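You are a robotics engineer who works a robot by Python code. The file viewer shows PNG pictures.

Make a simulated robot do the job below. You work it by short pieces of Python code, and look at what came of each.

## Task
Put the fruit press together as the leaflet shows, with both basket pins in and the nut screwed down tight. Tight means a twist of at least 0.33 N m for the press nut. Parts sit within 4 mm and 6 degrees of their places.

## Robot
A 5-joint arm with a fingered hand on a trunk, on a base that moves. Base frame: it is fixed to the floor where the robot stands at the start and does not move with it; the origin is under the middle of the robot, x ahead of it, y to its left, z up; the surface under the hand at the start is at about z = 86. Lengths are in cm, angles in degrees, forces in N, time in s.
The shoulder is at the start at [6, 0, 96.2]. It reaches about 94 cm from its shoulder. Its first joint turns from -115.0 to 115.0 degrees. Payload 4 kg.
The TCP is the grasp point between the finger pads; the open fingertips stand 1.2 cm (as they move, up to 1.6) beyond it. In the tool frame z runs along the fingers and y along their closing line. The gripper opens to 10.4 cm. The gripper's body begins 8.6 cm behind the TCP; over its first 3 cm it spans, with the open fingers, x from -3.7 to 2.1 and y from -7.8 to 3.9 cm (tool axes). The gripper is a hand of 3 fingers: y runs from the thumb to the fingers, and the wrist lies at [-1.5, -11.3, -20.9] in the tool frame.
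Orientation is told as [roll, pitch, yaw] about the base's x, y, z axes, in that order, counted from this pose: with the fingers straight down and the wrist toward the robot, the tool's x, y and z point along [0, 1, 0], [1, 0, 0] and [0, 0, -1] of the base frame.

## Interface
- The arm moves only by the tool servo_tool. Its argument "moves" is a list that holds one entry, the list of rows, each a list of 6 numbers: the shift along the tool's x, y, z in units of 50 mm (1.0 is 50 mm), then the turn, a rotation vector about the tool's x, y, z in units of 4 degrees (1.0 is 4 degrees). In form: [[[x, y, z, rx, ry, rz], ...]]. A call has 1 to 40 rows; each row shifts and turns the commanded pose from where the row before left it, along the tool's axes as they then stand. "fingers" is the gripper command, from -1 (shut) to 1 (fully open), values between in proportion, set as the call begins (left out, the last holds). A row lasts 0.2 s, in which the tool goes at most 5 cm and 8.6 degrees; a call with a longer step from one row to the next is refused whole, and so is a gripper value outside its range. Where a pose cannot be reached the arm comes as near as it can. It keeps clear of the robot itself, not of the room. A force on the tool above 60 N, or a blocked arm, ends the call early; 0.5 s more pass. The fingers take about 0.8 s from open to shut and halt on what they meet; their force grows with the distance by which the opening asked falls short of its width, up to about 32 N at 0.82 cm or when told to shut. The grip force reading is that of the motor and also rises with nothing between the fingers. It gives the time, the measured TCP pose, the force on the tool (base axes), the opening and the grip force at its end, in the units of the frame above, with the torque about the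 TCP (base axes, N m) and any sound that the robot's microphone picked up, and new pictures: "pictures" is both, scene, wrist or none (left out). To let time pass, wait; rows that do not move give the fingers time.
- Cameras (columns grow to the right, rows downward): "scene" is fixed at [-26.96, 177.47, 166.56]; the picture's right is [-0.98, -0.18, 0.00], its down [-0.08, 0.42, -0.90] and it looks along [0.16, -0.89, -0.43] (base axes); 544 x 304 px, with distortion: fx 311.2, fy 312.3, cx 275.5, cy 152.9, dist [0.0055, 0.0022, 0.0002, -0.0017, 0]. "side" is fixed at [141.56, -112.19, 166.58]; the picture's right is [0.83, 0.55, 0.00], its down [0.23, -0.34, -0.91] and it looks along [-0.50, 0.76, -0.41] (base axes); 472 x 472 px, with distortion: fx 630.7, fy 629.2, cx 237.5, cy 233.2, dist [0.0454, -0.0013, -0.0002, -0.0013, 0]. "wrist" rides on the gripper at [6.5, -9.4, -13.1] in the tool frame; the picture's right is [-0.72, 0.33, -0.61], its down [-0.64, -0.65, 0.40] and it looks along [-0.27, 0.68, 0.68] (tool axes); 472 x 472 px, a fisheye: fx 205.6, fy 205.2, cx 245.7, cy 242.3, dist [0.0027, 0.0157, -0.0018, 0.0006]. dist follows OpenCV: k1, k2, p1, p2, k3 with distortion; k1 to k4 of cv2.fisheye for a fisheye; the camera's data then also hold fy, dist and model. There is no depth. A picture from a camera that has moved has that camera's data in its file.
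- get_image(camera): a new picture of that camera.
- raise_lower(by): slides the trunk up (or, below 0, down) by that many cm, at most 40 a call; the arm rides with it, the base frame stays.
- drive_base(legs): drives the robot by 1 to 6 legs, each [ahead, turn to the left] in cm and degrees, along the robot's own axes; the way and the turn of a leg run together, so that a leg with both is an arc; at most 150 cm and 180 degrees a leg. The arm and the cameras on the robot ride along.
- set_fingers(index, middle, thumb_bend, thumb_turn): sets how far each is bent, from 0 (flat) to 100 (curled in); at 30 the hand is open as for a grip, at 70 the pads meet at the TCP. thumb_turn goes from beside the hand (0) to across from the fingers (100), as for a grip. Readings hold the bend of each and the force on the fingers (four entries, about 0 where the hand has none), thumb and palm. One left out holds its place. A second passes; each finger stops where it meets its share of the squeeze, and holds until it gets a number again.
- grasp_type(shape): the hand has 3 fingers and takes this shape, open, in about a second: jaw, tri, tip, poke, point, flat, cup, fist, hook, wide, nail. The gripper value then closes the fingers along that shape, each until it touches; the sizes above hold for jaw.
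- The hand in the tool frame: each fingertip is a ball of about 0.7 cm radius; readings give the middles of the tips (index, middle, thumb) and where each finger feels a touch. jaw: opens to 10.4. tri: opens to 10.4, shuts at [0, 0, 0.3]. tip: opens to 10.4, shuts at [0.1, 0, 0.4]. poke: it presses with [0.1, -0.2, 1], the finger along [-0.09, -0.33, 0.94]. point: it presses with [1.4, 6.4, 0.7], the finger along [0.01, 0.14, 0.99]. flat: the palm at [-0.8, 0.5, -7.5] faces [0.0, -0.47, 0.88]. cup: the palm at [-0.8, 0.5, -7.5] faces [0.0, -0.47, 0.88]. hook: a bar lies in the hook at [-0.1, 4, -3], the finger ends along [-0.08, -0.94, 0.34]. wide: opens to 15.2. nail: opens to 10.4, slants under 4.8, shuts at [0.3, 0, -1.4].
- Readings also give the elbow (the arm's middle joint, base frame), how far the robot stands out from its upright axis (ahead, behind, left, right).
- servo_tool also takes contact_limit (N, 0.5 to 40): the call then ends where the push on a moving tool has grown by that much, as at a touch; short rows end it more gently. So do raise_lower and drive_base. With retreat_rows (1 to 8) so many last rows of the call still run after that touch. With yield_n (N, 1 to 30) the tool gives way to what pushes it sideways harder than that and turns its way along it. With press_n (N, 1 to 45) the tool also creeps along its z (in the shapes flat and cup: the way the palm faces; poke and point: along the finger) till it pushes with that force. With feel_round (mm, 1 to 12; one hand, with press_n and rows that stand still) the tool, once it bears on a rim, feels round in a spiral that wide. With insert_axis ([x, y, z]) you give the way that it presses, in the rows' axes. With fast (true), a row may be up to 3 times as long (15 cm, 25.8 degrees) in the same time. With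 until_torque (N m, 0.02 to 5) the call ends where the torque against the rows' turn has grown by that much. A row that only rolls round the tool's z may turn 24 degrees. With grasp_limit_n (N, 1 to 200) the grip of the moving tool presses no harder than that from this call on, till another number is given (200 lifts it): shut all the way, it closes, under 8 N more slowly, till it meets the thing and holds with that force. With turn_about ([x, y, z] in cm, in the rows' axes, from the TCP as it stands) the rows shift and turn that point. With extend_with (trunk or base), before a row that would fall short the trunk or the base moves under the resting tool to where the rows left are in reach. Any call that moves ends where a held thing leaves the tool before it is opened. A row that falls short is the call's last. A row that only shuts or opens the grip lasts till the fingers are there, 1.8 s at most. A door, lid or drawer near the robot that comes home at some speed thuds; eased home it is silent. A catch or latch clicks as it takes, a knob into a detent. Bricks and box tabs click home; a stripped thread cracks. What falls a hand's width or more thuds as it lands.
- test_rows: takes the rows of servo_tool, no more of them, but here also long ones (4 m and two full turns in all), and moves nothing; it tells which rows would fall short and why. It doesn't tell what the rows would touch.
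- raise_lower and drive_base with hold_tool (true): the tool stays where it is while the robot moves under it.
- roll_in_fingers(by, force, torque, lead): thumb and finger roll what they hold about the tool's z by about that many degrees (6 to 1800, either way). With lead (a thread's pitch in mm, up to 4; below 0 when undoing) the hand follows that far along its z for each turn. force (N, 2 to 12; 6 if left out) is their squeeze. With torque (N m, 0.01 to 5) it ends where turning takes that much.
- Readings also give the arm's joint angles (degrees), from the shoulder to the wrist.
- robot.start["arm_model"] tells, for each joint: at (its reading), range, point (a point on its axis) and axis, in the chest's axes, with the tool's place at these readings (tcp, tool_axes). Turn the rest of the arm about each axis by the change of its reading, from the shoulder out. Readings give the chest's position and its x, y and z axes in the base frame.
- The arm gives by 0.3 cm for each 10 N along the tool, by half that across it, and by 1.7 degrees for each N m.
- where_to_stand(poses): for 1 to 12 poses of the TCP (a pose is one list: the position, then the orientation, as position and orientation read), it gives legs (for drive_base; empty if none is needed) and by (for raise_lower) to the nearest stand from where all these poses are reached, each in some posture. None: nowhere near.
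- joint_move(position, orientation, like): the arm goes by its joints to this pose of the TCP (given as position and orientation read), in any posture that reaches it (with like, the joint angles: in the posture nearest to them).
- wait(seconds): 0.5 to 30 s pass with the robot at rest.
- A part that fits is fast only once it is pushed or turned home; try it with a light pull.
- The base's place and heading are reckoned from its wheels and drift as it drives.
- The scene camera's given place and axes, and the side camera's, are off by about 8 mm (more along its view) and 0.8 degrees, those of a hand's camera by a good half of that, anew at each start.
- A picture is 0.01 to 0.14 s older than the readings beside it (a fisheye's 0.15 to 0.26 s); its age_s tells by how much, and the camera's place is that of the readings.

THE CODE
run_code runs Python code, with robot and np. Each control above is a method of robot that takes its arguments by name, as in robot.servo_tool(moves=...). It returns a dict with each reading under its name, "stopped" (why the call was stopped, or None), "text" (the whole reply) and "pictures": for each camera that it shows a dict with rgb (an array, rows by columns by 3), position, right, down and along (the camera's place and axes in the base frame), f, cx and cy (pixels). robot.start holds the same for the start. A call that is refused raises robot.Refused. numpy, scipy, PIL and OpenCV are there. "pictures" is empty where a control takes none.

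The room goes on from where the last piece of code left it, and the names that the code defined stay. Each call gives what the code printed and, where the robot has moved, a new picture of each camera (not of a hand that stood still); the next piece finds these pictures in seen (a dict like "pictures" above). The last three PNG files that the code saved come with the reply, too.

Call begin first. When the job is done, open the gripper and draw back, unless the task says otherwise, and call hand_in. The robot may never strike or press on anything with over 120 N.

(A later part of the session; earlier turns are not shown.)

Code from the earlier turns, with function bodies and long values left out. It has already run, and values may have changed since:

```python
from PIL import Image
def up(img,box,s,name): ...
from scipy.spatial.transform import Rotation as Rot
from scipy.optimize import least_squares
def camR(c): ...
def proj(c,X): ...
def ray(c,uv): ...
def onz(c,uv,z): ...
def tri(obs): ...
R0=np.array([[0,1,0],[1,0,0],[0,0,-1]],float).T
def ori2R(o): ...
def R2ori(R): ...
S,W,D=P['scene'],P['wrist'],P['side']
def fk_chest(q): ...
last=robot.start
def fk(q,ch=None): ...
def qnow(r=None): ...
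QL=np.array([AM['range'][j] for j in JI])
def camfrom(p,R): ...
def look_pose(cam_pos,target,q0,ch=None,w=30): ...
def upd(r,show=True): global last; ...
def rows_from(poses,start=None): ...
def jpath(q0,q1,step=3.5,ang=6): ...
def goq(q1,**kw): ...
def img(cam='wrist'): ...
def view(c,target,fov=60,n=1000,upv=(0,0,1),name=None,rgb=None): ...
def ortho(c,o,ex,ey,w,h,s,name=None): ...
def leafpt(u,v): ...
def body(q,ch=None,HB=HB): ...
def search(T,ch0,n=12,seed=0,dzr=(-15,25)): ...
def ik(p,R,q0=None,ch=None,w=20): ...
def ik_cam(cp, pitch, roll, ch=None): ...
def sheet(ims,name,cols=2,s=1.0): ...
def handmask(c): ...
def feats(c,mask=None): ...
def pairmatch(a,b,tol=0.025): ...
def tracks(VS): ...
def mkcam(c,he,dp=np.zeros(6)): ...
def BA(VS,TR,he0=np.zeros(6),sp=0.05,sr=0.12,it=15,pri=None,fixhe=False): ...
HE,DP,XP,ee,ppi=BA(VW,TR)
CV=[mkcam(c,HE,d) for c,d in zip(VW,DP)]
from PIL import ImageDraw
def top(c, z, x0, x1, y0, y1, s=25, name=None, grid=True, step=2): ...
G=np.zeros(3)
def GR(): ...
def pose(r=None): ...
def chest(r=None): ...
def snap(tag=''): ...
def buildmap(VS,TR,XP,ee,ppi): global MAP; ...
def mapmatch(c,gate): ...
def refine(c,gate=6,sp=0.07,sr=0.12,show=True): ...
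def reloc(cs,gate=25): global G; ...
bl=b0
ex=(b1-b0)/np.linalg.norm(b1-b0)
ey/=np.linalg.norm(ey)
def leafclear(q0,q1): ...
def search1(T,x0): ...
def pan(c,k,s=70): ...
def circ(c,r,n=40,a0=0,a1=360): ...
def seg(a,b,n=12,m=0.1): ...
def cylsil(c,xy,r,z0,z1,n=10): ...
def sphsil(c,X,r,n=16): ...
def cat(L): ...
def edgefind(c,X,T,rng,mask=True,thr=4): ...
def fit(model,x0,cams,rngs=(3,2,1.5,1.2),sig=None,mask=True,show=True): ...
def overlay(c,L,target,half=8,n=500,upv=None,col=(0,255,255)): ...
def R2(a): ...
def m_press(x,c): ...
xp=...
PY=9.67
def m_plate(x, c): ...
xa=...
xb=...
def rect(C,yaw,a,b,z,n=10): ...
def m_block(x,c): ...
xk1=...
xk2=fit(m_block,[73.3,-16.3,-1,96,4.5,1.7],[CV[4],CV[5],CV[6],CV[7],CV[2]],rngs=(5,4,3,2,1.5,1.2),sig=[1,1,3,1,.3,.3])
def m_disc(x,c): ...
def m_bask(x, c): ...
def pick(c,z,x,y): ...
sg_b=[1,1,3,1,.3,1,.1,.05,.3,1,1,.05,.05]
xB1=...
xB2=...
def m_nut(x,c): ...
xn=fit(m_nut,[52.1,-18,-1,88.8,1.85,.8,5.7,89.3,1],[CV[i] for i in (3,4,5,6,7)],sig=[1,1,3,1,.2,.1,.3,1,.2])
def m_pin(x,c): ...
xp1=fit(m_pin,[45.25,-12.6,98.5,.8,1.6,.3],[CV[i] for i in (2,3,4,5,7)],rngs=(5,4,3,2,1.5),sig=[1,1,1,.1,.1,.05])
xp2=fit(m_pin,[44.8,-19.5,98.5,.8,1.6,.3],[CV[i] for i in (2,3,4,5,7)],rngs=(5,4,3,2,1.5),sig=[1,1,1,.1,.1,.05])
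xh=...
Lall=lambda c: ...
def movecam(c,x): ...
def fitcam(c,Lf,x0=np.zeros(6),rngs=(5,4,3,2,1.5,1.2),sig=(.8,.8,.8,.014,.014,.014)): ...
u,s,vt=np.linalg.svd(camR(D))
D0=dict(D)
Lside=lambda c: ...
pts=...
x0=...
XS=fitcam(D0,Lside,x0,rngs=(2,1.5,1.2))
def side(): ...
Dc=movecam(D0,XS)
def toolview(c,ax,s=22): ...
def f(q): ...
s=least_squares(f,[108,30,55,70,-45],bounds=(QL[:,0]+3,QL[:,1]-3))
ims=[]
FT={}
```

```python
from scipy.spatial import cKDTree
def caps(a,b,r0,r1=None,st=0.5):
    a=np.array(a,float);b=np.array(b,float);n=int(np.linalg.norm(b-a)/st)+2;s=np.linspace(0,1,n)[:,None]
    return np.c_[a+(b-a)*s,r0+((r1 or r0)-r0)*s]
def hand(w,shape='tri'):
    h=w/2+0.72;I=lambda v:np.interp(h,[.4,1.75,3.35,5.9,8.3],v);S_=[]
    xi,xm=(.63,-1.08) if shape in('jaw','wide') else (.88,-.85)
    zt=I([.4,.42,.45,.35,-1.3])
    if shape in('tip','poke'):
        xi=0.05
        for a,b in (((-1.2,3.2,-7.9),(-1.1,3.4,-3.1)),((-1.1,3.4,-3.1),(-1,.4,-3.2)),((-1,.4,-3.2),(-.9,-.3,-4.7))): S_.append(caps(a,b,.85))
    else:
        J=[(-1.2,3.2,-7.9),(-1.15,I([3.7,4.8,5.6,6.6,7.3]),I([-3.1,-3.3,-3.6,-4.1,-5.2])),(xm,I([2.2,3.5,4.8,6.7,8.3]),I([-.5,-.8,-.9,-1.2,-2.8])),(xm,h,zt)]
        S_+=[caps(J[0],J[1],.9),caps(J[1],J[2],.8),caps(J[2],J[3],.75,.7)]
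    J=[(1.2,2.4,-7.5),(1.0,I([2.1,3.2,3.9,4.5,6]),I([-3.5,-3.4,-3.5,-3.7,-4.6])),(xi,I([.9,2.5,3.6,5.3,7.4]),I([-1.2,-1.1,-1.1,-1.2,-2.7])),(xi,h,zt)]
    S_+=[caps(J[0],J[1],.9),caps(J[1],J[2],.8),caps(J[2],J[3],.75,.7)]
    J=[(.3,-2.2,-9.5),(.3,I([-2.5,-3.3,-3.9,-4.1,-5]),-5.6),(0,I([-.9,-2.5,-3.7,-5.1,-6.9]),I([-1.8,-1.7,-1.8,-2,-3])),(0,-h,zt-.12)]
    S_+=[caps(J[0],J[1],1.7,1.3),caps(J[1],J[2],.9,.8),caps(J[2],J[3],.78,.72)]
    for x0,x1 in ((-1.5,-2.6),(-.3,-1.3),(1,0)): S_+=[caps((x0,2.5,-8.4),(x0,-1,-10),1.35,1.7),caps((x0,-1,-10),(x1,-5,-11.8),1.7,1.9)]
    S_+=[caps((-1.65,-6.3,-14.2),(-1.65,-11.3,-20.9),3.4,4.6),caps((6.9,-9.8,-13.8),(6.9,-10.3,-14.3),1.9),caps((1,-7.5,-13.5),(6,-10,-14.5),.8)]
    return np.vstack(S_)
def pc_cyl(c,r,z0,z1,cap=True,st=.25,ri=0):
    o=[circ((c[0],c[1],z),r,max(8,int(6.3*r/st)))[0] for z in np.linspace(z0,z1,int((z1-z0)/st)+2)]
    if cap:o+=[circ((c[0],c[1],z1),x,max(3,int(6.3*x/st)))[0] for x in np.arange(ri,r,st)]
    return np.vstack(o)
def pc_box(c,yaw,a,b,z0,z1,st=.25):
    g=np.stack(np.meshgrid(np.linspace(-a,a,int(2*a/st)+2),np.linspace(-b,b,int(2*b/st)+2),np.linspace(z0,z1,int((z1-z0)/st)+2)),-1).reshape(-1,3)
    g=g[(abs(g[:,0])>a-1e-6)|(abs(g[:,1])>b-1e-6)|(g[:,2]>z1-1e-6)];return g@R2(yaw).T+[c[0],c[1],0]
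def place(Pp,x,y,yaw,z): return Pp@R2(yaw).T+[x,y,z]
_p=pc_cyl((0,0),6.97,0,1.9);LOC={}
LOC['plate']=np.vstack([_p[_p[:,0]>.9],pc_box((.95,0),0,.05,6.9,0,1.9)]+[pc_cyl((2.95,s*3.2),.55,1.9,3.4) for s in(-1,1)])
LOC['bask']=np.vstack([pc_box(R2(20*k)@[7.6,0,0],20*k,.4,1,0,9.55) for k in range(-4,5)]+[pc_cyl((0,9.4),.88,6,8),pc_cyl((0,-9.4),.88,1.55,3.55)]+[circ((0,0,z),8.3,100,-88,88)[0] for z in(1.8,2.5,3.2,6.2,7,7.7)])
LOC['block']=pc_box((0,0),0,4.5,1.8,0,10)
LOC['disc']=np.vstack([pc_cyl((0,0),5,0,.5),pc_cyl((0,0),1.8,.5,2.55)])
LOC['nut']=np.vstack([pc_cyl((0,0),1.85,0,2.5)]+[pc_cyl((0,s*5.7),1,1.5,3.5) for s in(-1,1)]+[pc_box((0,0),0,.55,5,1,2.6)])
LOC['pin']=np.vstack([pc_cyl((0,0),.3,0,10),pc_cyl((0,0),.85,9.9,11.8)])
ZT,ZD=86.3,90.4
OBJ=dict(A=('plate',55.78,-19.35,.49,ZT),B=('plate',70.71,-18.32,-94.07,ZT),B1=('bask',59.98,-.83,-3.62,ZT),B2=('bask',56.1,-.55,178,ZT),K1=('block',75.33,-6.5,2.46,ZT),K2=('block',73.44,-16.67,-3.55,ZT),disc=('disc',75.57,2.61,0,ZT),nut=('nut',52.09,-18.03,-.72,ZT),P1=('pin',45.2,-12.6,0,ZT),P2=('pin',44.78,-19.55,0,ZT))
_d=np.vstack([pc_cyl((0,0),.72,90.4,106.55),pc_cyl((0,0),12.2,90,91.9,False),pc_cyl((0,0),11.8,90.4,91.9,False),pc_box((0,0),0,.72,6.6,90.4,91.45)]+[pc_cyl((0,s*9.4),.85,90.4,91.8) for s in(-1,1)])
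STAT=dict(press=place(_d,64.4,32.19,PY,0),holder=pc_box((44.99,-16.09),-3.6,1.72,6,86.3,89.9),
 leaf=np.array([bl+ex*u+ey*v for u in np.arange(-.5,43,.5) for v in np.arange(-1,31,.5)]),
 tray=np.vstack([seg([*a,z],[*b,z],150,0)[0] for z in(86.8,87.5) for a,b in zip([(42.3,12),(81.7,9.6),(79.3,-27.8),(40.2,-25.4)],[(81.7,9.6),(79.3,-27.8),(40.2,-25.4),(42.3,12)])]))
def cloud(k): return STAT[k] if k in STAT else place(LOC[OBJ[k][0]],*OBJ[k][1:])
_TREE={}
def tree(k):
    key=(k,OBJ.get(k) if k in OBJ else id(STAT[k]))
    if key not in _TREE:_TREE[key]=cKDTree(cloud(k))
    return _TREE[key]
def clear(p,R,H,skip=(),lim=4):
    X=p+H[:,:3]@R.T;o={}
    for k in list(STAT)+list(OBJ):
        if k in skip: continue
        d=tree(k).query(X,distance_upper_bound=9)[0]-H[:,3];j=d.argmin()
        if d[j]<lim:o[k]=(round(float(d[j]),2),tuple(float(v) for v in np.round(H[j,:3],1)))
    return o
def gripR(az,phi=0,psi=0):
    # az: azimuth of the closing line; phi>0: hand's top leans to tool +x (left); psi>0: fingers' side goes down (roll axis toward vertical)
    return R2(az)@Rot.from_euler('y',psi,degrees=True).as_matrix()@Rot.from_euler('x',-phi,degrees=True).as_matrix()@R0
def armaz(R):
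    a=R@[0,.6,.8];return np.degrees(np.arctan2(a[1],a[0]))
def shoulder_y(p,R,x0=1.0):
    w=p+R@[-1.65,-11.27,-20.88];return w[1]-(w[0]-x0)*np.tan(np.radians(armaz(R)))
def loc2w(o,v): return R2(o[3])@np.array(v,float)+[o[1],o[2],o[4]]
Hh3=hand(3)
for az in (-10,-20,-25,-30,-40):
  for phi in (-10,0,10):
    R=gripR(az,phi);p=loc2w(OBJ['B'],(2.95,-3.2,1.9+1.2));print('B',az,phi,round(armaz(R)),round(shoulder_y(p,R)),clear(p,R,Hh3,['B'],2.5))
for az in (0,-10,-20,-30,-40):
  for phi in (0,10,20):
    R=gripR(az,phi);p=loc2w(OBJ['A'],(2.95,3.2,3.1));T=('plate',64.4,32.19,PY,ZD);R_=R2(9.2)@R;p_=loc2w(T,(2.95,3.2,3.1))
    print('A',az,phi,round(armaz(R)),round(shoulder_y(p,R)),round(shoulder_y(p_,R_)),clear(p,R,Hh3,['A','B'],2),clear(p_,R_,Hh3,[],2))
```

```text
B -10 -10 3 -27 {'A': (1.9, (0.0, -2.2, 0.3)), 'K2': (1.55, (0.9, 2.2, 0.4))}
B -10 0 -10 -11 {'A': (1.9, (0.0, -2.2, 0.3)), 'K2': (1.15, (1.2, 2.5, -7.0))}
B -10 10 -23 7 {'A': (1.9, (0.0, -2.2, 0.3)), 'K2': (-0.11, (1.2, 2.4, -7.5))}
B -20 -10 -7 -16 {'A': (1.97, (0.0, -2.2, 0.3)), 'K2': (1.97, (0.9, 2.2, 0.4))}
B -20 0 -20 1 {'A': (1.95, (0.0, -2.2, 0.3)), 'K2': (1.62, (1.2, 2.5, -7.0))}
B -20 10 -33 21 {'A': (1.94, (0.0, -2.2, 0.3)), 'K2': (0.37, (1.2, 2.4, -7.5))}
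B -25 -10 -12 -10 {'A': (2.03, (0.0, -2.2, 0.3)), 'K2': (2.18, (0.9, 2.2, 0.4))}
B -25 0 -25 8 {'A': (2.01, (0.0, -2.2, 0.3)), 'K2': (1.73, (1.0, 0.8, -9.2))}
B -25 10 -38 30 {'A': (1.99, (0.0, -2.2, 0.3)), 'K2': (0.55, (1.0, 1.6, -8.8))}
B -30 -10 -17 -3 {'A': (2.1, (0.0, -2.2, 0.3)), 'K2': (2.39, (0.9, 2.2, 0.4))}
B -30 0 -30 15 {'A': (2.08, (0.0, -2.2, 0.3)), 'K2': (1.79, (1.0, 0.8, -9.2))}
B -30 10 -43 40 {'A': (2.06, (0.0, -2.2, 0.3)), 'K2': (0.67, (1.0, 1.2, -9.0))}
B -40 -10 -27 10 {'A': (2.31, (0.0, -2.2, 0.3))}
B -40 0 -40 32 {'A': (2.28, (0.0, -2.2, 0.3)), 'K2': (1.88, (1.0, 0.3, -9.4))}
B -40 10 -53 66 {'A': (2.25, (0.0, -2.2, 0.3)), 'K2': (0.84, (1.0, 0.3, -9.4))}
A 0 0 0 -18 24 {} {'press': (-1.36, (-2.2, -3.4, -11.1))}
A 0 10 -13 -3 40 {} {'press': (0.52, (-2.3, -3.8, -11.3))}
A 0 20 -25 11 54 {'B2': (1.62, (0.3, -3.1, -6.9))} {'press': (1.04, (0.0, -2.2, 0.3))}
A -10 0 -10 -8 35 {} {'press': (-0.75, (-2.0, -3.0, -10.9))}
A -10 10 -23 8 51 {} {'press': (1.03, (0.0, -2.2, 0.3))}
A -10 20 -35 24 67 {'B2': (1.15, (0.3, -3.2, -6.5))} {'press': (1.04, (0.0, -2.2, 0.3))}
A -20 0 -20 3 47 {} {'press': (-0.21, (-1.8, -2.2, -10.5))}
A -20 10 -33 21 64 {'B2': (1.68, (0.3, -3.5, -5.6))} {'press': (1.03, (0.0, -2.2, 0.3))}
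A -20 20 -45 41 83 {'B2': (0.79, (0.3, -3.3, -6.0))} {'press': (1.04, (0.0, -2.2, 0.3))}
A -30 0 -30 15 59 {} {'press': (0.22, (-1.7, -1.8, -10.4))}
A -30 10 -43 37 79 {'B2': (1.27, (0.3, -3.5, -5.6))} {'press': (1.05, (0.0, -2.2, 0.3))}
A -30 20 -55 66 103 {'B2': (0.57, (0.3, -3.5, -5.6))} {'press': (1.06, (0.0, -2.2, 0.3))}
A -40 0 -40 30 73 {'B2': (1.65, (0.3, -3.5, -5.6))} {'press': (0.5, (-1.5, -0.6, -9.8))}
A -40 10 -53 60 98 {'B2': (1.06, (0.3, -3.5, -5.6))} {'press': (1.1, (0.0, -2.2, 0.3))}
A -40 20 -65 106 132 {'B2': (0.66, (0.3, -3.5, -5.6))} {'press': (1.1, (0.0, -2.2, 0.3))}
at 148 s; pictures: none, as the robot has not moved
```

```python
from scipy.spatial.transform import Slerp
WR=np.array([-1.65,-11.27,-20.88]);AX=np.array([0,.6017,.7987])
def shoulder():
    cp,cR=chest();return cp+cR@[6,0,0]
def wrap(a): return (a+180)%360-180
def yawerr(p,R,sh=None):
    sh=shoulder() if sh is None else sh
    w=p+R@WR-sh;a=R@AX
    return wrap(2*(np.degrees(np.arctan2(w[1],w[0])-np.arctan2(a[1],a[0]))))/2
def feas(p,R,piv=None,sh=None):
    # turn about the vertical (through piv) till the pose is one the 5 joints can take
    a=R@AX
    if np.hypot(a[0],a[1])<0.02: return p,R
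    piv=p if piv is None else np.array(piv,float)
    for i in range(12):
        Z=R2(yawerr(p,R,sh)*0.85);p=piv+Z@(p-piv);R=Z@R
    return p,R
def lpath(p1,R1,step=3,ang=5,start=None,proj_=True):
    p0,R0_=start or pose()
    if proj_: p1,R1=feas(np.array(p1,float),R1)
    n=int(max(np.linalg.norm(p1-p0)/step,np.degrees(Rot.from_matrix(R0_.T@R1).magnitude())/ang))+1
    sl=Slerp([0,1],Rot.from_matrix([R0_,R1]));o=[]
    for s in np.linspace(0,1,n+1)[1:]:
        p,R=p0+(p1-p0)*s,sl(s).as_matrix();o.append(feas(p,R) if proj_ else (p,R))
    return o
def run(poses,show=True,tail=0,**kw):
    rows=rows_from(poses)+[[0.]*6]*tail
    for i in range(0,len(rows),40):
        r=upd(robot.servo_tool(moves=[rows[i:i+40]],**kw),False)
        if r['stopped']: break
    if show: st()
    return r
def st():
    p,R=pose();r=last
    extra=[l for l in r['text'].split('\n') if l.split(':')[0] not in KNOWN]
    print('p',p,'o',R2ori(R).round(1),'F',r['contact_force'],'M',r['moment'],'w',r['grip_width'],'g',r['grasp_force'],'ff',r['finger forces'],'stop',r['stopped'],extra or '')
KNOWN={'time','position','orientation','contact_force','moment','grip_width','grasp_force','shape','bend','finger forces','fingertips','joint angles','elbow',"joints allow a turn about the tool's z of",'trunk travel left (down, up)','robot x, y, heading','stands out','chest position','chest axes'}
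def go(p1,R1=None,step=3,ang=5,proj_=True,**kw):
    R1=pose()[1] if R1 is None else R1
    return run(lpath(np.array(p1,float),R1,step,ang,proj_=proj_),**kw)
def rel(d,**kw):
    p,R=pose();return go(p+np.array(d,float),R,**kw)
def settle(p1,R1,n=3,tol=0.06,**kw):
    p1,R1=feas(np.array(p1,float),R1) if kw.get('proj_',True) else (p1,R1)
    for i in range(n):
        p,R=pose()
        if np.linalg.norm(p-p1)<tol and np.degrees(Rot.from_matrix(R.T@R1).magnitude())<0.3: break
        go(p1,R1,show=False,tail=1,**kw)
    p,R=pose();print('settle err',p-p1,Rot.from_matrix(R@R1.T).as_rotvec(degrees=True))
def wait(s=0.5,show=False):
    upd(robot.wait(seconds=s),False)
    if show: st()
def grip(w=None,v=None,**kw):
    v=(w/5.2-1) if v is None else v
    upd(robot.servo_tool(moves=[[[0]*6]*2],fingers=float(v),**kw),False);st();print('   tips',last['fingertips'])
print([round(yawerr(c['pt'],c['Rt'],np.array([6,-.09,0])),2) for c in CV[:1]+CV[2:3]+CV[5:6]],yawerr(*pose()))
upd(robot.grasp_type(shape='tri'),False);grip(3)
goq([106,20,75,48,0]);wait();c=snap();reloc(c);print(shoulder())
pA=loc2w(OBJ['A'],(2.95,3.2,3.1));_,RA=feas(pA,gripR(-20,10));print(ik(pA,RA),ik(pA+[0,0,18],RA),armaz(RA))
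```

```text
[np.float64(0.4), np.float64(0.36), np.float64(0.2)] -0.24364872899326429
p [ 65.85  -2.16 117.89] o [-21.3  20.6  26.5] F [0.2, -0.5, 0.0] M [0.02, -0.01, -0.03] w 3.0 g 0.0 ff [0.0, 0.0, 0.1, 0.0, 0.0, 0.0] stop None ['mean force: [-0.22, 0.13, -0.22]']
   tips [[0.87, 2.25, 0.43], [-0.88, 2.2, 0.37], [-0.04, -2.3, 0.27]]
t 153.8 p [60.2, 2.74, 125.12] o [-0.1, 0.3, -17.8] F [-0.6, -0.3, 0.1] M [0.02, 0.02, -0.01] w 3.01 g 0.2 ff [0.1, 0.0, 0.1, 0.0, 0.0, 0.1] stop None 
reloc n 77 inl 50 med 0.81 G [0.06 0.14] 0.0 tcp shift [0.01 0.31 0.  ]
[  0.8   20.73 114.99]
(array([112.  ,  51.74,  84.02,   6.14, -15.11]), np.float64(10.542282255241881), np.float64(7.928676154391124)) (array([112.  ,  35.69,  80.16,  26.05, -15.11]), np.float64(10.54205701572101), np.float64(7.928581123150472)) -33.01590194033003
at 154 s; pictures: scene, wrist, side
```

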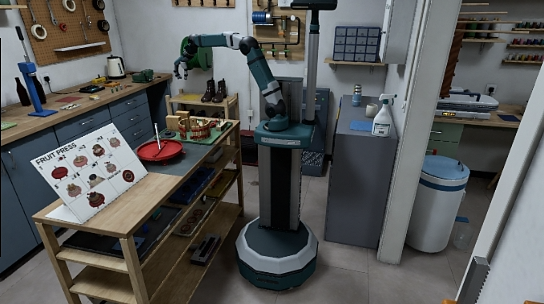

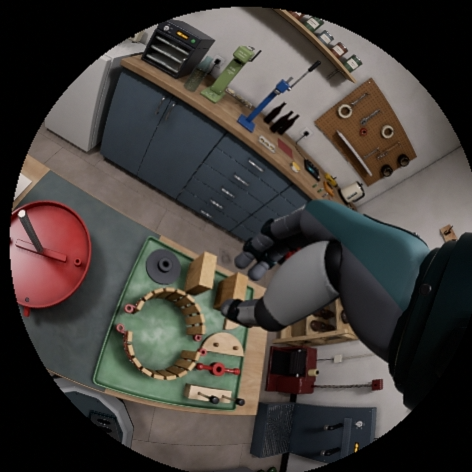

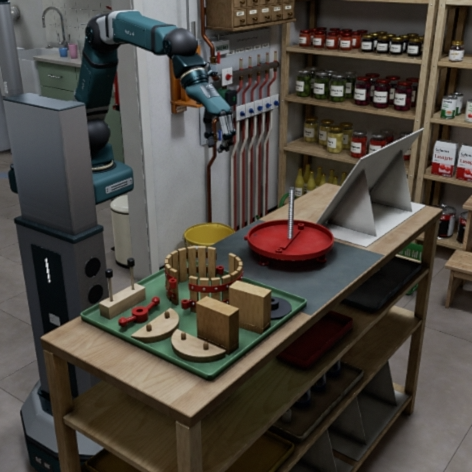

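```python
def heading(): 
    cp,cR=chest();return np.degrees(np.arctan2(cR[1,0],cR[0,0]))
def drive(legs,**kw):
    r=upd(robot.drive_base(legs=[[float(a),float(b)] for a,b in legs],**kw),False);wait()
    print('drive',r['stopped'],'base',chest()[0],'heading',round(heading(),2),'shoulder',shoulder()[:2],[l for l in r['text'].split('\n') if l.split(':')[0] not in KNOWN]);return r
goq([58,0,80,63,0])
for j in (-2,-62):
    drive([[0,-60]]);goq([j,0,80,63,0])
drive([[0,-92-heading()]]);goq([-80,0,80,63,0])
print(last['stands out'])
```

```text
t 157.7 p [42.81, 46.34, 138.17] o [0.0, -0.4, 29.7] F [0.2, -0.5, 0.3] M [-0.02, -0.07, 0.03] w 3.01 g 0.0 ff [0.2, 0.0, 0.0, 0.0, 0.1, 0.0] stop None 
drive None base [  0.56  14.74 114.99] heading 27.65 shoulder [ 5.87 17.53] []
t 164.8 p [47.86, 42.83, 137.81] o [0.1, 0.0, 29.4] F [-0.2, 0.0, 1.4] M [-0.02, 0.03, 0.02] w 3.01 g 0.0 ff [0.0, 0.0, 0.0, 0.0, 0.1, 0.0] stop None 
drive None base [  0.57  14.75 114.99] heading -32.72 shoulder [ 5.62 11.51] []
t 171.9 p [47.96, 36.78, 137.76] o [-0.1, 0.0, 29.4] F [0.0, 0.0, -0.4] M [-0.04, -0.01, -0.01] w 3.01 g 0.0 ff [0.0, 0.0, 0.0, 0.0, 0.0, 0.1] stop None 
drive None base [  0.58  14.74 114.99] heading -92.6 shoulder [0.31 8.75] []
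t 177.0 p [48.75, -0.87, 137.83] o [0.0, -0.3, -12.7] F [-0.2, 0.5, 0.8] M [-0.02, -0.01, 0.01] w 3.01 g 0.1 ff [0.0, 0.1, 0.0, 0.0, 0.0, 0.1] stop None 
[28.6, 28.6, 54.7, 32.6]
at 177 s; pictures: scene, wrist, side
```

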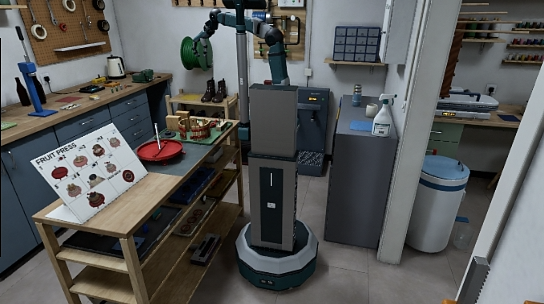

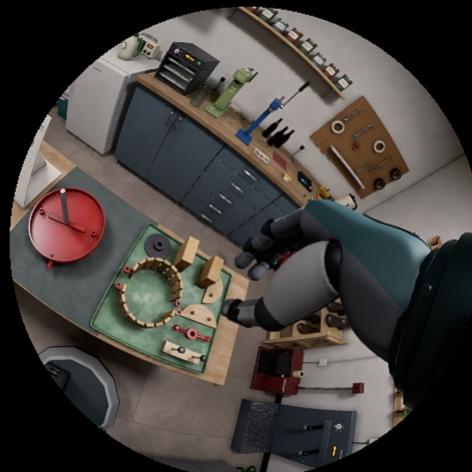

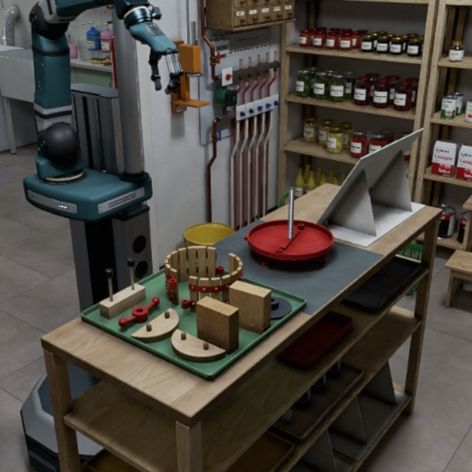

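```python
MP=np.array([88.2,6.97,.9,2.95,3.2])
def L_plate(o,c): 
    return m_plate([o[1],o[2],o[3],o[4]+1.9,6.97,.9,2.95,3.2,o[4]+3,.55],c)[:2]
def L_bask(o,c): return m_bask([o[1],o[2],o[3],o[4]+9.55,7.6,20,1.01,.4,9.4,o[4]+7.96,o[4]+3.55,.4,.86],c)
def L_block(o,c): return m_block([o[1],o[2],o[3],o[4]+10.07,4.48,1.79],c)
def L_disc(o,c): return m_disc([o[1],o[2],o[4]+.5,5.05,o[4]+2.55,1.78,.88],c)
def L_nut(o,c): return m_nut([o[1],o[2],o[3],o[4]+2.52,1.85,.82,5.69,o[4]+2.52,.98],c)
def L_pin(o,c): return m_pin([o[1],o[2],o[4]+11.78,.85,1.6,.33],c)
def L_obj(k,c):
    if k=='press': 
        x=xp.copy();x[7]=.85;return m_press(x,c)
    if k=='holder': return rect(xh[:2],xh[2],xh[4],xh[5],xh[3])[0]
    o=OBJ[k];return dict(plate=L_plate,bask=L_bask,block=L_block,disc=L_disc,nut=L_nut,pin=L_pin)[o[0]](o,c)
def visible(c,X,occ,H=None,eps=0.55):
    # drop points hidden by the hand (spheres) or by the clouds in occ
    o=np.array(c['position']);d=X-o;L=np.linalg.norm(d,axis=1);d=d/L[:,None];ok=np.ones(len(X),bool)
    if H is not None:
        Cs=c['pt']+H[:,:3]@c['Rt'].T-o;k=np.linalg.norm(Cs,axis=1)>H[:,3]+1.5;Cs=Cs[k];rr=H[k,3]
        t=d@Cs.T;dd=(Cs**2).sum(1)[None]-t**2
        ok&=~((dd<(rr+.15)**2)&(t>0)&(t<L[:,None])).any(1)
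    if len(occ):
        Q=np.vstack(occ)-o;Lq=np.linalg.norm(Q,axis=1);T=cKDTree(Q/Lq[:,None])
        for i,nb in enumerate(T.query_ball_point(d,0.008)):
            if nb and Lq[nb].min()<L[i]-1.3: ok[i]=False
    u=proj(c,X);ok&=np.hypot(u[:,0]-245,u[:,1]-242)<231
    return ok
def curhand(): return hand(last['grip_width'],last['shape'])
def locate(c,keys,rngs=(6,4,3,2,1.5,1.2),occ=None,update=True,sig=(1.5,1.5,.02),extra=()):
    global G
    occ=[cloud(k) for k in (list(OBJ)+['press'] if occ is None else occ)]+list(extra);H=c.setdefault('H',curhand())
    def cam(x):
        Rg=Rot.from_rotvec([0,0,x[2]]).as_matrix();d=dict(c);d['Rt']=Rg@c['Rt'];d['pt']=c['pt']+[x[0],x[1],0];return mkcam(d,HE,x[3:])
    sg=np.r_[sig,.01,.01,.06,np.radians([.1,.1,.01])];x=np.zeros(9)
    for rng in rngs:
        cc=cam(x);X,T=cat([l for k in keys for l in L_obj(k,cc)]);v=visible(cc,X,occ,H);X,T=X[v],T[v];o=edgefind(cc,X,T,rng,False)
        def res(x): return ((proj(cam(x),X)-o[0])*o[1]).sum(1)[o[2]]
        def f(x):
            r=res(x);k=rng/4;return np.r_[np.sign(r)*k*np.sqrt(np.log1p((r/k)**2))/0.7,x/sg]
        x=least_squares(f,x,x_scale=sg).x
    r=res(x);cc=cam(x)
    print('locate n',len(r),'med',np.median(np.abs(r)).round(2),'shift',x[:2],'yaw',np.degrees(x[2]).round(2),'dz',x[5].round(2),'tilt',np.degrees(x[6:8]))
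    if update:
        G[2]+=x[2];G[:2]=(cc['pt']-GR()@c['po'])[:2]
    c.update(cc);c['shown']=[(X,T)];return c
wait();c=snap();p,R=pose();print('offset',R.T@(c['pt']-p),Rot.from_matrix(R.T@c['Rt']).as_rotvec(degrees=True))
reloc(c)
drive([[7.5,0]])
pB=loc2w(OBJ['B'],(2.95,-3.2,3.1));_,RB=feas(pB,gripR(-20));print(armaz(RB),ik(pB,RB))
go(pB+[0,0,16],RB);wait();c=snap();p,R=pose();print('offset',R.T@(c['pt']-p),Rot.from_matrix(R.T@c['Rt']).as_rotvec(degrees=True))
locate(c,['A','B','K1','K2','nut','B1','B2','disc','holder'])
overlay(c,c['shown'],(62,-15,89),16,1000).save('a.png')
```

```text
offset [-0.03 -0.1  -0.15] [-0.18 -0.06  0.02]
reloc n 71 inl 47 med 0.78 G [-0.07 -0.33] 0.03 tcp shift [-0.13 -0.44 -0.  ]
drive None base [  0.16   6.51 115.13] heading -92.7 shoulder [-0.13  0.52] []
-19.061289211016373 (array([-73.74,  56.28,  74.91,  11.8 ,   0.09]), np.float64(0.0034036396024056744), np.float64(0.059651227316757184))
p [ 67.2  -21.02 105.24] o [  0.1   0.  -19. ] F [0.2, -0.6, 0.0] M [0.0, -0.02, 0.02] w 3.01 g 0.1 ff [0.0, 0.1, 0.0, 0.1, 0.1, 0.0] stop None 
offset [ 0.01  0.07 -0.16] [-0.11  0.03  0.03]
locate n 540 med 0.2 shift [0.04 0.29] yaw -0.03 dz -0.02 tilt [-0.09  0.04]
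at 183 s; pictures: scene, wrist, side, a.png
```

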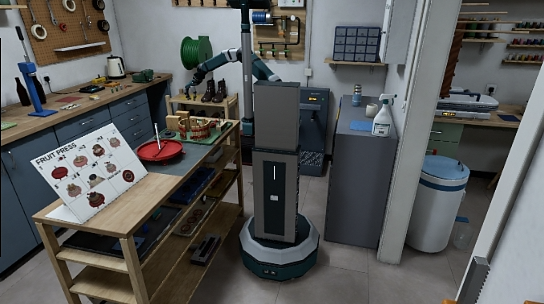

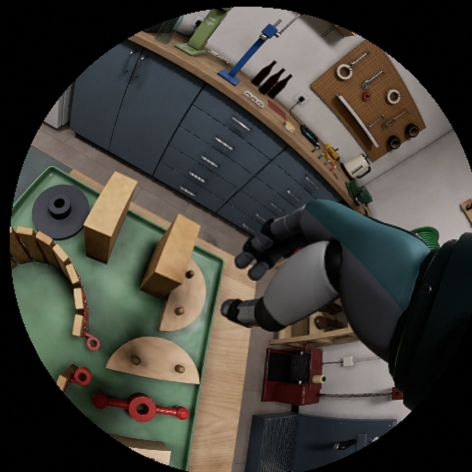

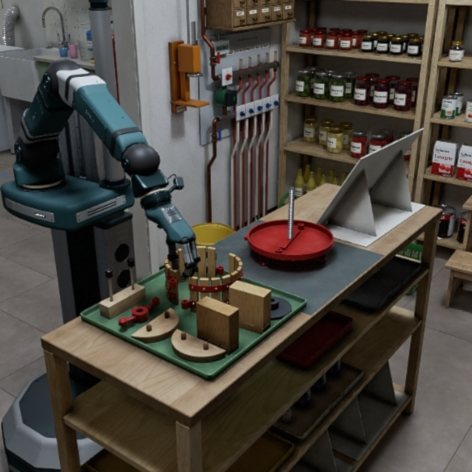

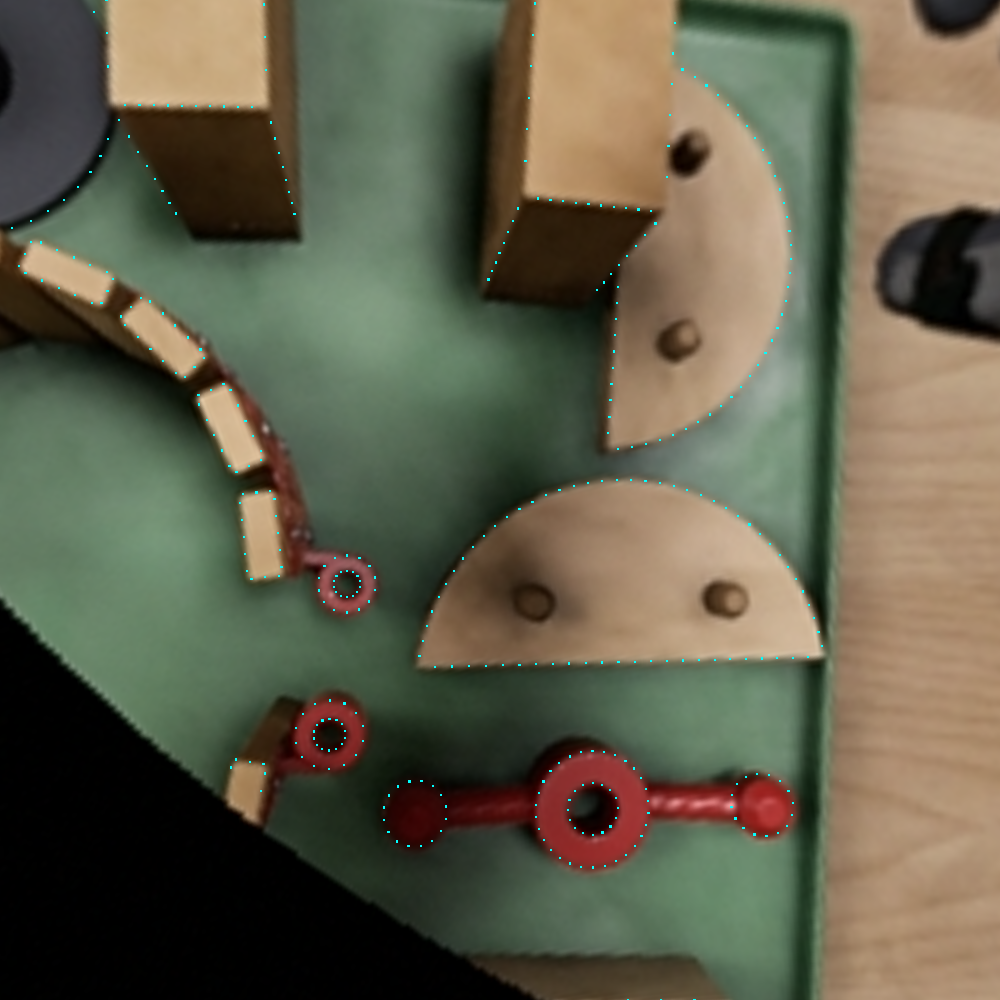

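```python
OFFS=[]
_snap=snap
def snap(tag=''):
    c=_snap(tag);p,R=pose();OFFS.append(np.r_[R.T@(c['pt']-p),Rot.from_matrix(R.T@c['Rt']).as_rotvec(degrees=True)]);c['H']=curhand();c['p_read'],c['R_read']=p,R;return c
print(clear(*feas(pB,RB),hand(3),['B']))
go(pB+[0,0,2.0],RB,step=2);settle(pB+[0,0,2.0],RB);wait()
c=snap();locate(c,['A','B','K1','K2','nut','B1'],rngs=(2,1.5,1.2))
def L_dowels(o,c,h=1.5,r=.55,rt=.4):
    L=[]
    for s in(-1,1):
        q=loc2w(o,(2.95,3.2*s,1.9));L+=[circ(q+[0,0,h],rt,12)]+cylsil(c,q[:2],r,q[2]+.1,q[2]+h-.3,5)
    return L
def tipsL(c,p=None,R=None):
    if p is None:p,R=c['pt']+c['Rt']@[0,0,.15],c['Rt']
    return [sphsil(c,p+R@np.array(t),.7) for t in last['fingertips']]
sheet([overlay(c,L_dowels(OBJ['B'],c)+tipsL(c),pB,5,700),overlay(side(),L_dowels(OBJ['B'],Dc)+L_dowels(OBJ['A'],Dc)+tipsL(Dc,*pose()),pB,9,700)],'a.png')
```

```text
{'A': (1.95, (0.0, -2.2, 0.3)), 'K2': (1.59, (1.2, 2.5, -7.0))}
p [ 67.43 -21.3   91.6 ] o [ -0.1   0.  -19.2] F [0.0, -0.4, 0.0] M [0.04, 0.04, -0.01] w 3.01 g 0.1 ff [0.1, 0.0, 0.1, 0.0, 0.1, 0.0] stop None 
settle err [-0.16  0.01  0.04] [0.   0.   0.02]
locate n 318 med 0.24 shift [-0.01  0.06] yaw 0.12 dz -0.0 tilt [0.03 0.04]
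at 187 s; pictures: scene, wrist, side, a.png
```

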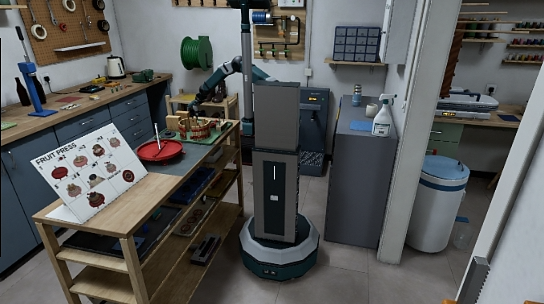

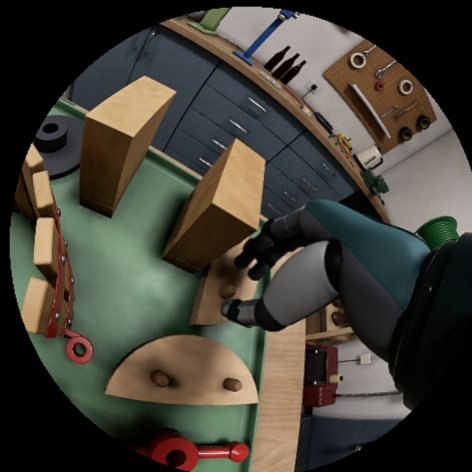

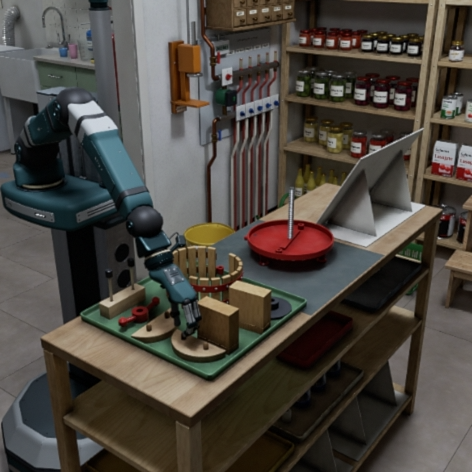

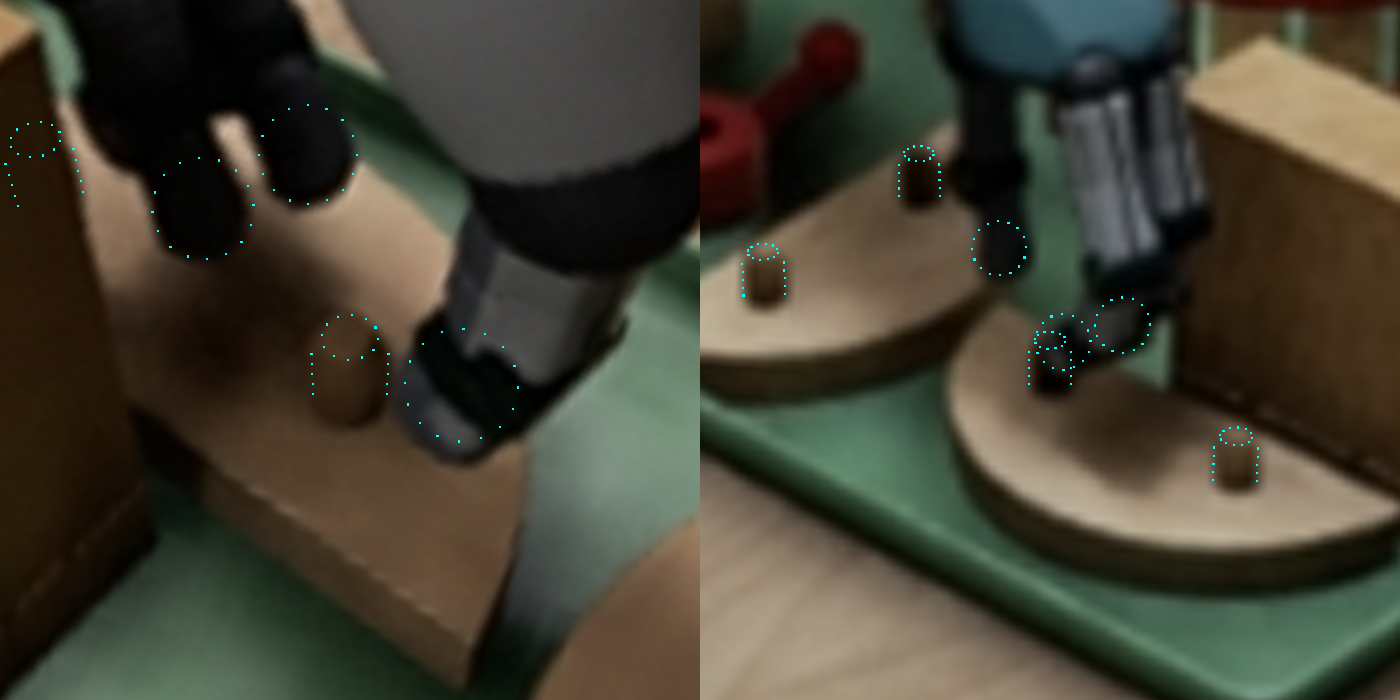

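```python
grip(2.4)
settle(pB+[0,0,1.0],RB,n=2)
p,R=pose();go([pB[0],pB[1],pB[2]-0.5],R,step=0.25,contact_limit=2.0);wait(show=True);print(last['text'])
```

```text
p [ 67.15 -20.96  91.44] o [  0.    0.  -19.2] F [-0.2, 0.5, 0.8] M [-0.03, 0.02, 0.01] w 2.22 g 0.1 ff [0.0, 0.0, 0.0, 0.0, 0.1, 0.1] stop None ['mean force: [0.24, -0.14, 0.11]']
   tips [[0.91, 1.98, 0.44], [-0.93, 1.8, 0.43], [0.04, -1.72, 0.25]]
settle err [-0.2   0.12  0.16] [0.   0.   0.07]
p [ 67.35 -21.19  89.39] o [  0.    0.  -19.2] F [0.8, -0.9, 1.1] M [-0.01, -0.02, -0.01] w 2.4 g 0.1 ff [0.4, 0.0, 0.0, 0.0, 0.4, 0.0] stop stopped in row 6: the force on the tool changed by as much as was asked; the commanded pose now lies on the row's line, as far along as the tool got ['touch: [[0.82, 1.9, 1.2], -, [0.29, -2.34, 1.19]]', "stopped in row 6: the force on the tool changed by as much as was asked; the commanded pose now lies on the row's line, as far along as the tool got"]
p [ 67.3  -21.2   89.39] o [  0.    0.  -19.2] F [-0.2, 1.4, 1.5] M [0.02, 0.01, 0.0] w 2.4 g 0.1 ff [0.4, 0.0, 0.0, 0.1, 0.3, 0.0] stop None ['mean force: [-0.07, -0.23, 0.42]', 'touch: [[0.89, 1.97, 1.18], -, -]']
time: 191.6
position: [67.32, -21.26, 89.39]
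orientation: [0.0, 0.0, -19.3]
contact_force: [-0.2, 1.4, 1.5]
mean force: [-0.07, -0.23, 0.42]
moment: [0.02, 0.01, 0.0]
grip_width: 2.4
grasp_force: 0.1
shape: tri
bend: [61.0, 61.0, 60.0, 100.0]
finger forces: [0.4, 0.0, 0.0, 0.1, 0.3, 0.0]
fingertips: [[0.91, 1.98, 0.44], [-0.88, 1.87, 0.38], [0.0, -2.01, 0.24]]
touch: [[0.89, 1.97, 1.18], -, -]
joint angles: [-73.4, 56.3, 0.0, 74.5, 0.0, 12.2, -0.1]
elbow: [28.47, -9.3, 130.5]
trunk travel left (down, up): [-66.4, 32.6]
robot x, y, heading: [-0.1, 6.76, -92.7]
stands out: [29.0, 28.6, 73.9, 32.6]
chest position: [0.24, 6.83, 115.13]
chest axes: [[-0.0476, -0.9989, 0.0], [0.9989, -0.0476, -0.0002], [0.0002, 0.0, 1.0]]
at 192 s; pictures: scene, wrist, side
```

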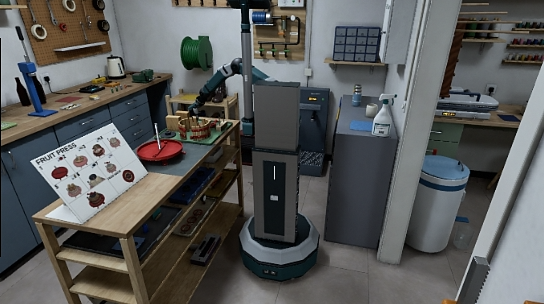

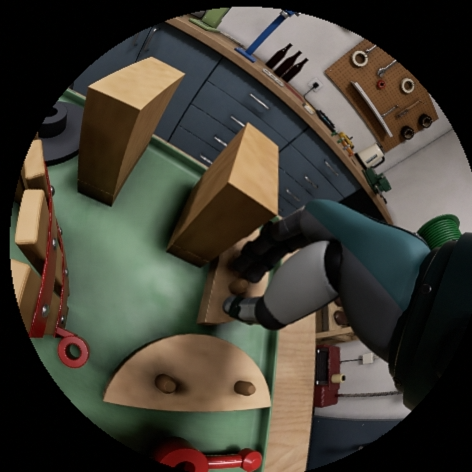

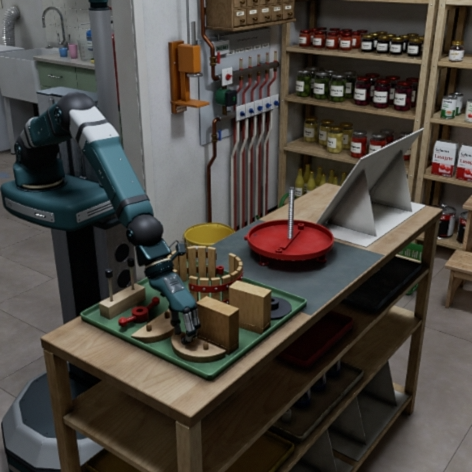

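```python
rel([0,0,0.05])
grip(v=-1,grasp_limit_n=16);wait(show=True);print(last['fingertips'])
rel([0,0,1.5],step=0.5);wait(1,show=True);print(last['fingertips'])
c=snap();p,R=pose()
oB=list(OBJ['B']);oB[4]+=p[2]-89.42
sheet([overlay(c,L_plate(oB,c),pB+[3,0,0],8,700),overlay(side(),L_plate(oB,Dc),pB+[3,0,0],10,700)],'a.png')
```

```text
p [ 67.27 -21.04  89.63] o [  0.    0.  -19.2] F [-0.1, 0.0, 0.7] M [0.03, 0.02, 0.02] w 2.46 g 0.1 ff [0.0, 0.0, 0.0, 0.0, 0.0, 0.0] stop None 
p [ 67.28 -21.04  89.64] o [  0.    0.  -19.2] F [0.0, 0.0, -0.1] M [-0.03, -0.05, 0.0] w 0.45 g 16.3 ff [10.4, 7.3, 0.0, 0.1, 13.4, 0.1] stop None ['mean force: [-0.03, 0.12, 0.11]', 'touch: [[0.52, 0.5, 0.46], [-0.48, 0.43, 0.53], [-0.12, -0.39, 0.18]]']
   tips [[0.79, 0.72, 0.44], [-1.09, 0.72, 0.33], [-0.04, -1.03, 0.21]]
p [ 67.28 -21.08  89.65] o [ -0.   -0.1 -19.2] F [0.4, -0.3, 1.2] M [0.0, -0.05, -0.03] w 0.29 g 15.6 ff [10.7, 9.3, 0.0, 0.1, 13.2, 0.0] stop None ['mean force: [0.2, -0.8, 0.03]', 'touch: [[0.61, 0.48, 0.5], [-0.51, 0.39, 0.6], [0.15, -0.55, 0.19]]']
[[0.92, 0.7, 0.44], [-0.97, 0.6, 0.33], [-0.04, -1.03, 0.21]]
p [ 67.24 -21.12  91.14] o [  0.3  -0.1 -19.6] F [1.5, 0.4, -0.3] M [-0.01, 0.01, 0.03] w 0.28 g 16.0 ff [9.1, 8.7, 0.0, 0.0, 14.2, 0.0] stop None ['touch: [[0.57, 0.53, 0.42], [-0.5, 0.41, 0.48], [0.17, -0.51, 0.46]]']
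p [ 67.26 -21.12  91.12] o [  0.3  -0.1 -19.6] F [0.1, 0.1, -0.8] M [0.01, 0.02, 0.04] w 0.31 g 16.4 ff [13.5, 12.8, 0.1, 0.0, 15.8, 0.1] stop None ['mean force: [-0.04, -0.05, -0.72]', 'touch: [[0.46, 0.49, 0.39], [-0.47, 0.37, 0.61], [0.14, -0.53, 0.36]]']
[[0.81, 0.85, 0.5], [-0.93, 0.58, 0.25], [0.01, -0.89, 0.22]]
at 196 s; pictures: scene, wrist, side, a.png
```

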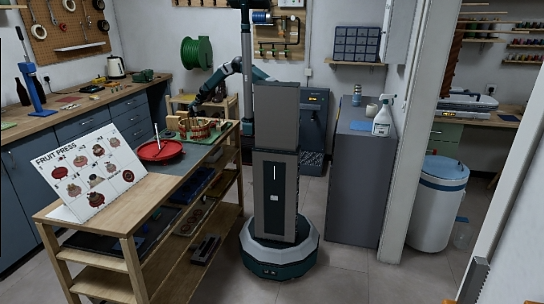

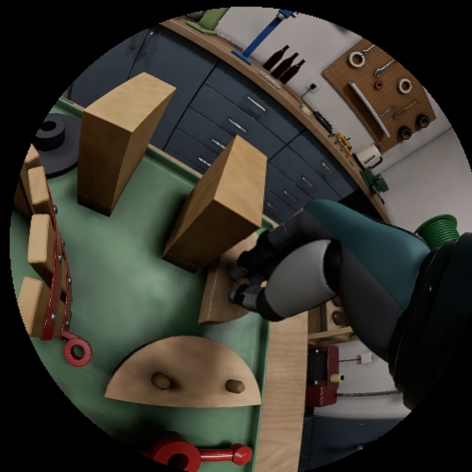

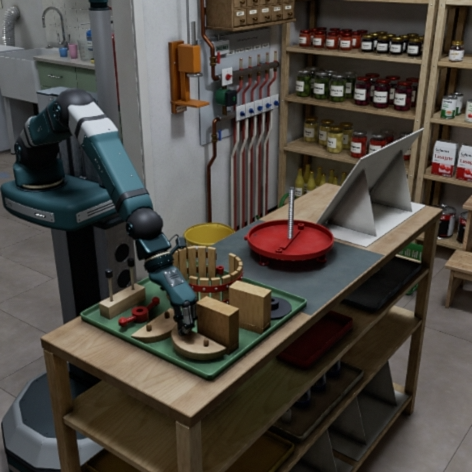

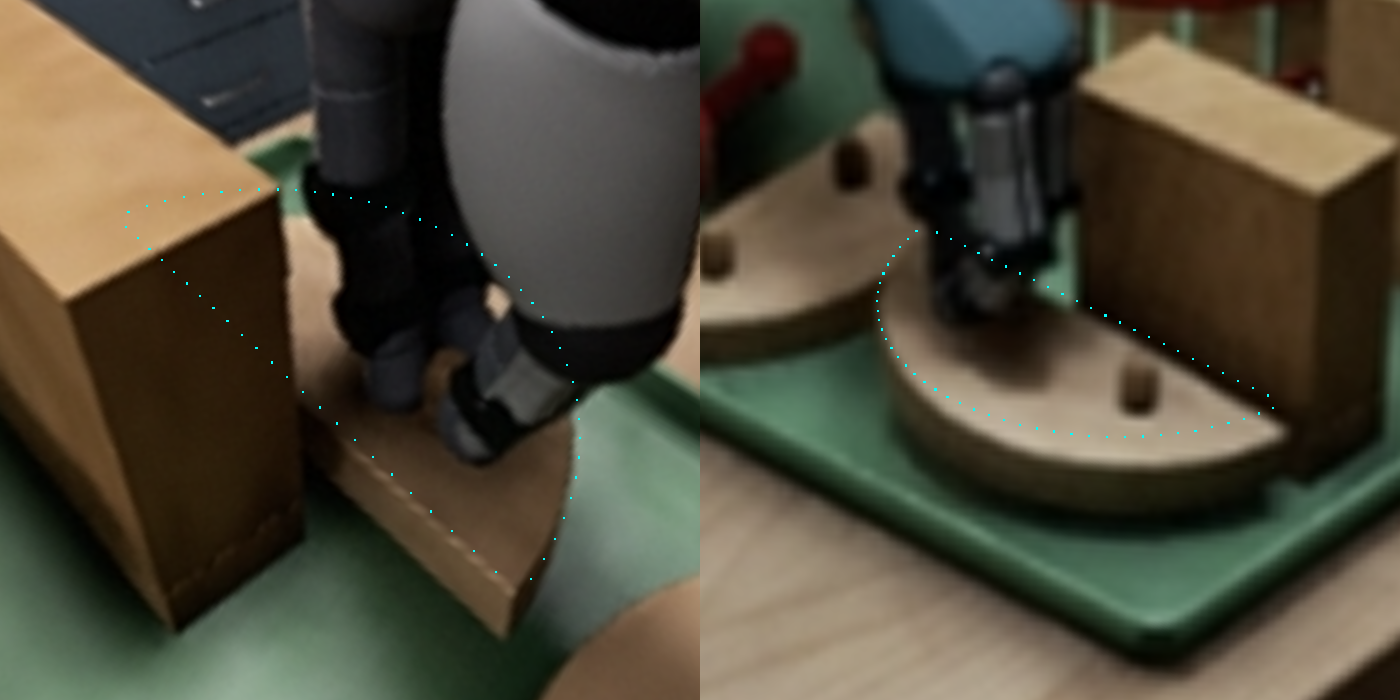

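```python
def T_obj(o): return np.array([o[1],o[2],o[4]]),R2(o[3])
def xf(L,T): return [(X@T[1].T+T[0],D_@T[1].T) for X,D_ in L]
def camin(c,T):
    d=dict(c);d['position']=T[1].T@(np.array(c['position'])-T[0]);return d
def L_local(kind,c,T):
    o=(kind,0,0,0,0);cl=camin(c,T)
    L=dict(plate=lambda o,c:L_plate(o,c)+L_dowels(o,c),bask=L_bask,block=L_block,disc=L_disc,nut=L_nut,pin=L_pin)[kind](o,cl)
    return xf(L,T)
def fitpose(kind,T0,cams,piv=None,sig=(.3,.3,.3,4,4,4),rngs=(6,4,3,2,1.5,1.2),skip=(),Lf=None,selfocc=True,wts=None):
    piv=T0[0] if piv is None else np.array(piv);sg=np.r_[sig[:3],np.radians(sig[3:])];Lf=Lf or (lambda c,T:L_local(kind,c,T))
    def TT(x):
        Q=Rot.from_rotvec(x[3:]).as_matrix();return piv+x[:3]+Q@(T0[0]-piv),Q@T0[1]
    x=np.zeros(6);occ=[cloud(k) for k in list(OBJ)+['press'] if k not in skip];wts=wts or [1]*len(cams)
    for rng in rngs:
        T=TT(x);ob=[]
        for c in cams:
            X,Tn=cat(Lf(c,T));oc=occ+([LOC[kind]@T[1].T+T[0]] if selfocc else [])
            if c['model']=='fisheye': v=visible(c,X,oc,c['H'])
            else: v=visible_fixed(c,X,oc)
            o=edgefind(c,X[v],Tn[v],rng if c['model']=='fisheye' else max(1.2,rng*.7),False);ob.append(((X[v]-T[0])@T[1],o))
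        def res(x):
            T=TT(x);return [((proj(c,Xl@T[1].T+T[0])-o[0])*o[1]).sum(1)[o[2]] for c,(Xl,o) in zip(cams,ob)]
        def f(x):
            k=rng/4;return np.r_[np.concatenate([w*np.sign(r)*k*np.sqrt(np.log1p((r/k)**2))/0.7 for r,w in zip(res(x),wts)]),x/sg]
        x=least_squares(f,x,x_scale=sg).x
    T=TT(x);print('pose',kind,T[0],'rpy',Rot.from_matrix(T[1]).as_euler('xyz',degrees=True),'d',x[:3],[(len(r),float(np.median(np.abs(r)).round(2))) for r in res(x) if len(r)])
    for c,(Xl,o) in zip(cams,ob): c['shown']=[(Xl@T[1].T+T[0],Xl)]
    return T
def visible_fixed(c,X,occ):
    o=np.array(c['position']);d=X-o;L=np.linalg.norm(d,axis=1);d=d/L[:,None];ok=np.ones(len(X),bool);H=c['H']
    Cs=c['pt']+H[:,:3]@c['Rt'].T-o;t=d@Cs.T;dd=(Cs**2).sum(1)[None]-t**2;ok&=~((dd<(H[:,3]+.15)**2)&(t<L[:,None])).any(1)
    Q=np.vstack(occ)-o;Lq=np.linalg.norm(Q,axis=1);T=cKDTree(Q/Lq[:,None])
    for i,nb in enumerate(T.query_ball_point(d,0.0012)):
        if nb and Lq[nb].min()<L[i]-1.5: ok[i]=False
    return ok
def side():
    c=dict(D0);c['rgb']=img('side')['rgb'];c=movecam(c,XS);c['pt'],c['Rt']=pose();c['H']=curhand();return c
d=side();TB=fitpose('plate',T_obj(oB),[c,d],piv=pose()[0],skip=['B'])
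wait(4,True);c=snap();d=side();TB=fitpose('plate',TB,[c,d],piv=pose()[0],skip=['B'])
sheet([overlay(c,c['shown'],pB+[3,0,0],8,700),overlay(d,d['shown'],pB+[3,0,0],10,700)],'a.png')
```

```text
pose plate [ 70.68 -18.22  87.64] rpy [ -3.95   2.37 -93.95] d [ 0.19 -0.06 -0.27] [(29, 0.2), (77, 0.14)]
p [ 67.26 -21.13  91.12] o [  0.3  -0.1 -19.6] F [0.6, 0.4, -0.9] M [0.01, 0.0, 0.0] w 0.23 g 16.0 ff [13.6, 14.5, 0.0, 0.0, 16.7, 0.0] stop None ['mean force: [-0.05, 0.01, -0.59]', 'touch: [[0.54, 0.51, 0.37], [-0.55, 0.39, 0.62], [0.04, -0.56, 0.43]]']
pose plate [ 70.53 -17.94  87.74] rpy [ -3.51   4.05 -90.48] d [-0.   -0.03 -0.02] [(26, 0.17), (77, 0.16)]
at 200 s; pictures: scene, wrist, side, a.png
```

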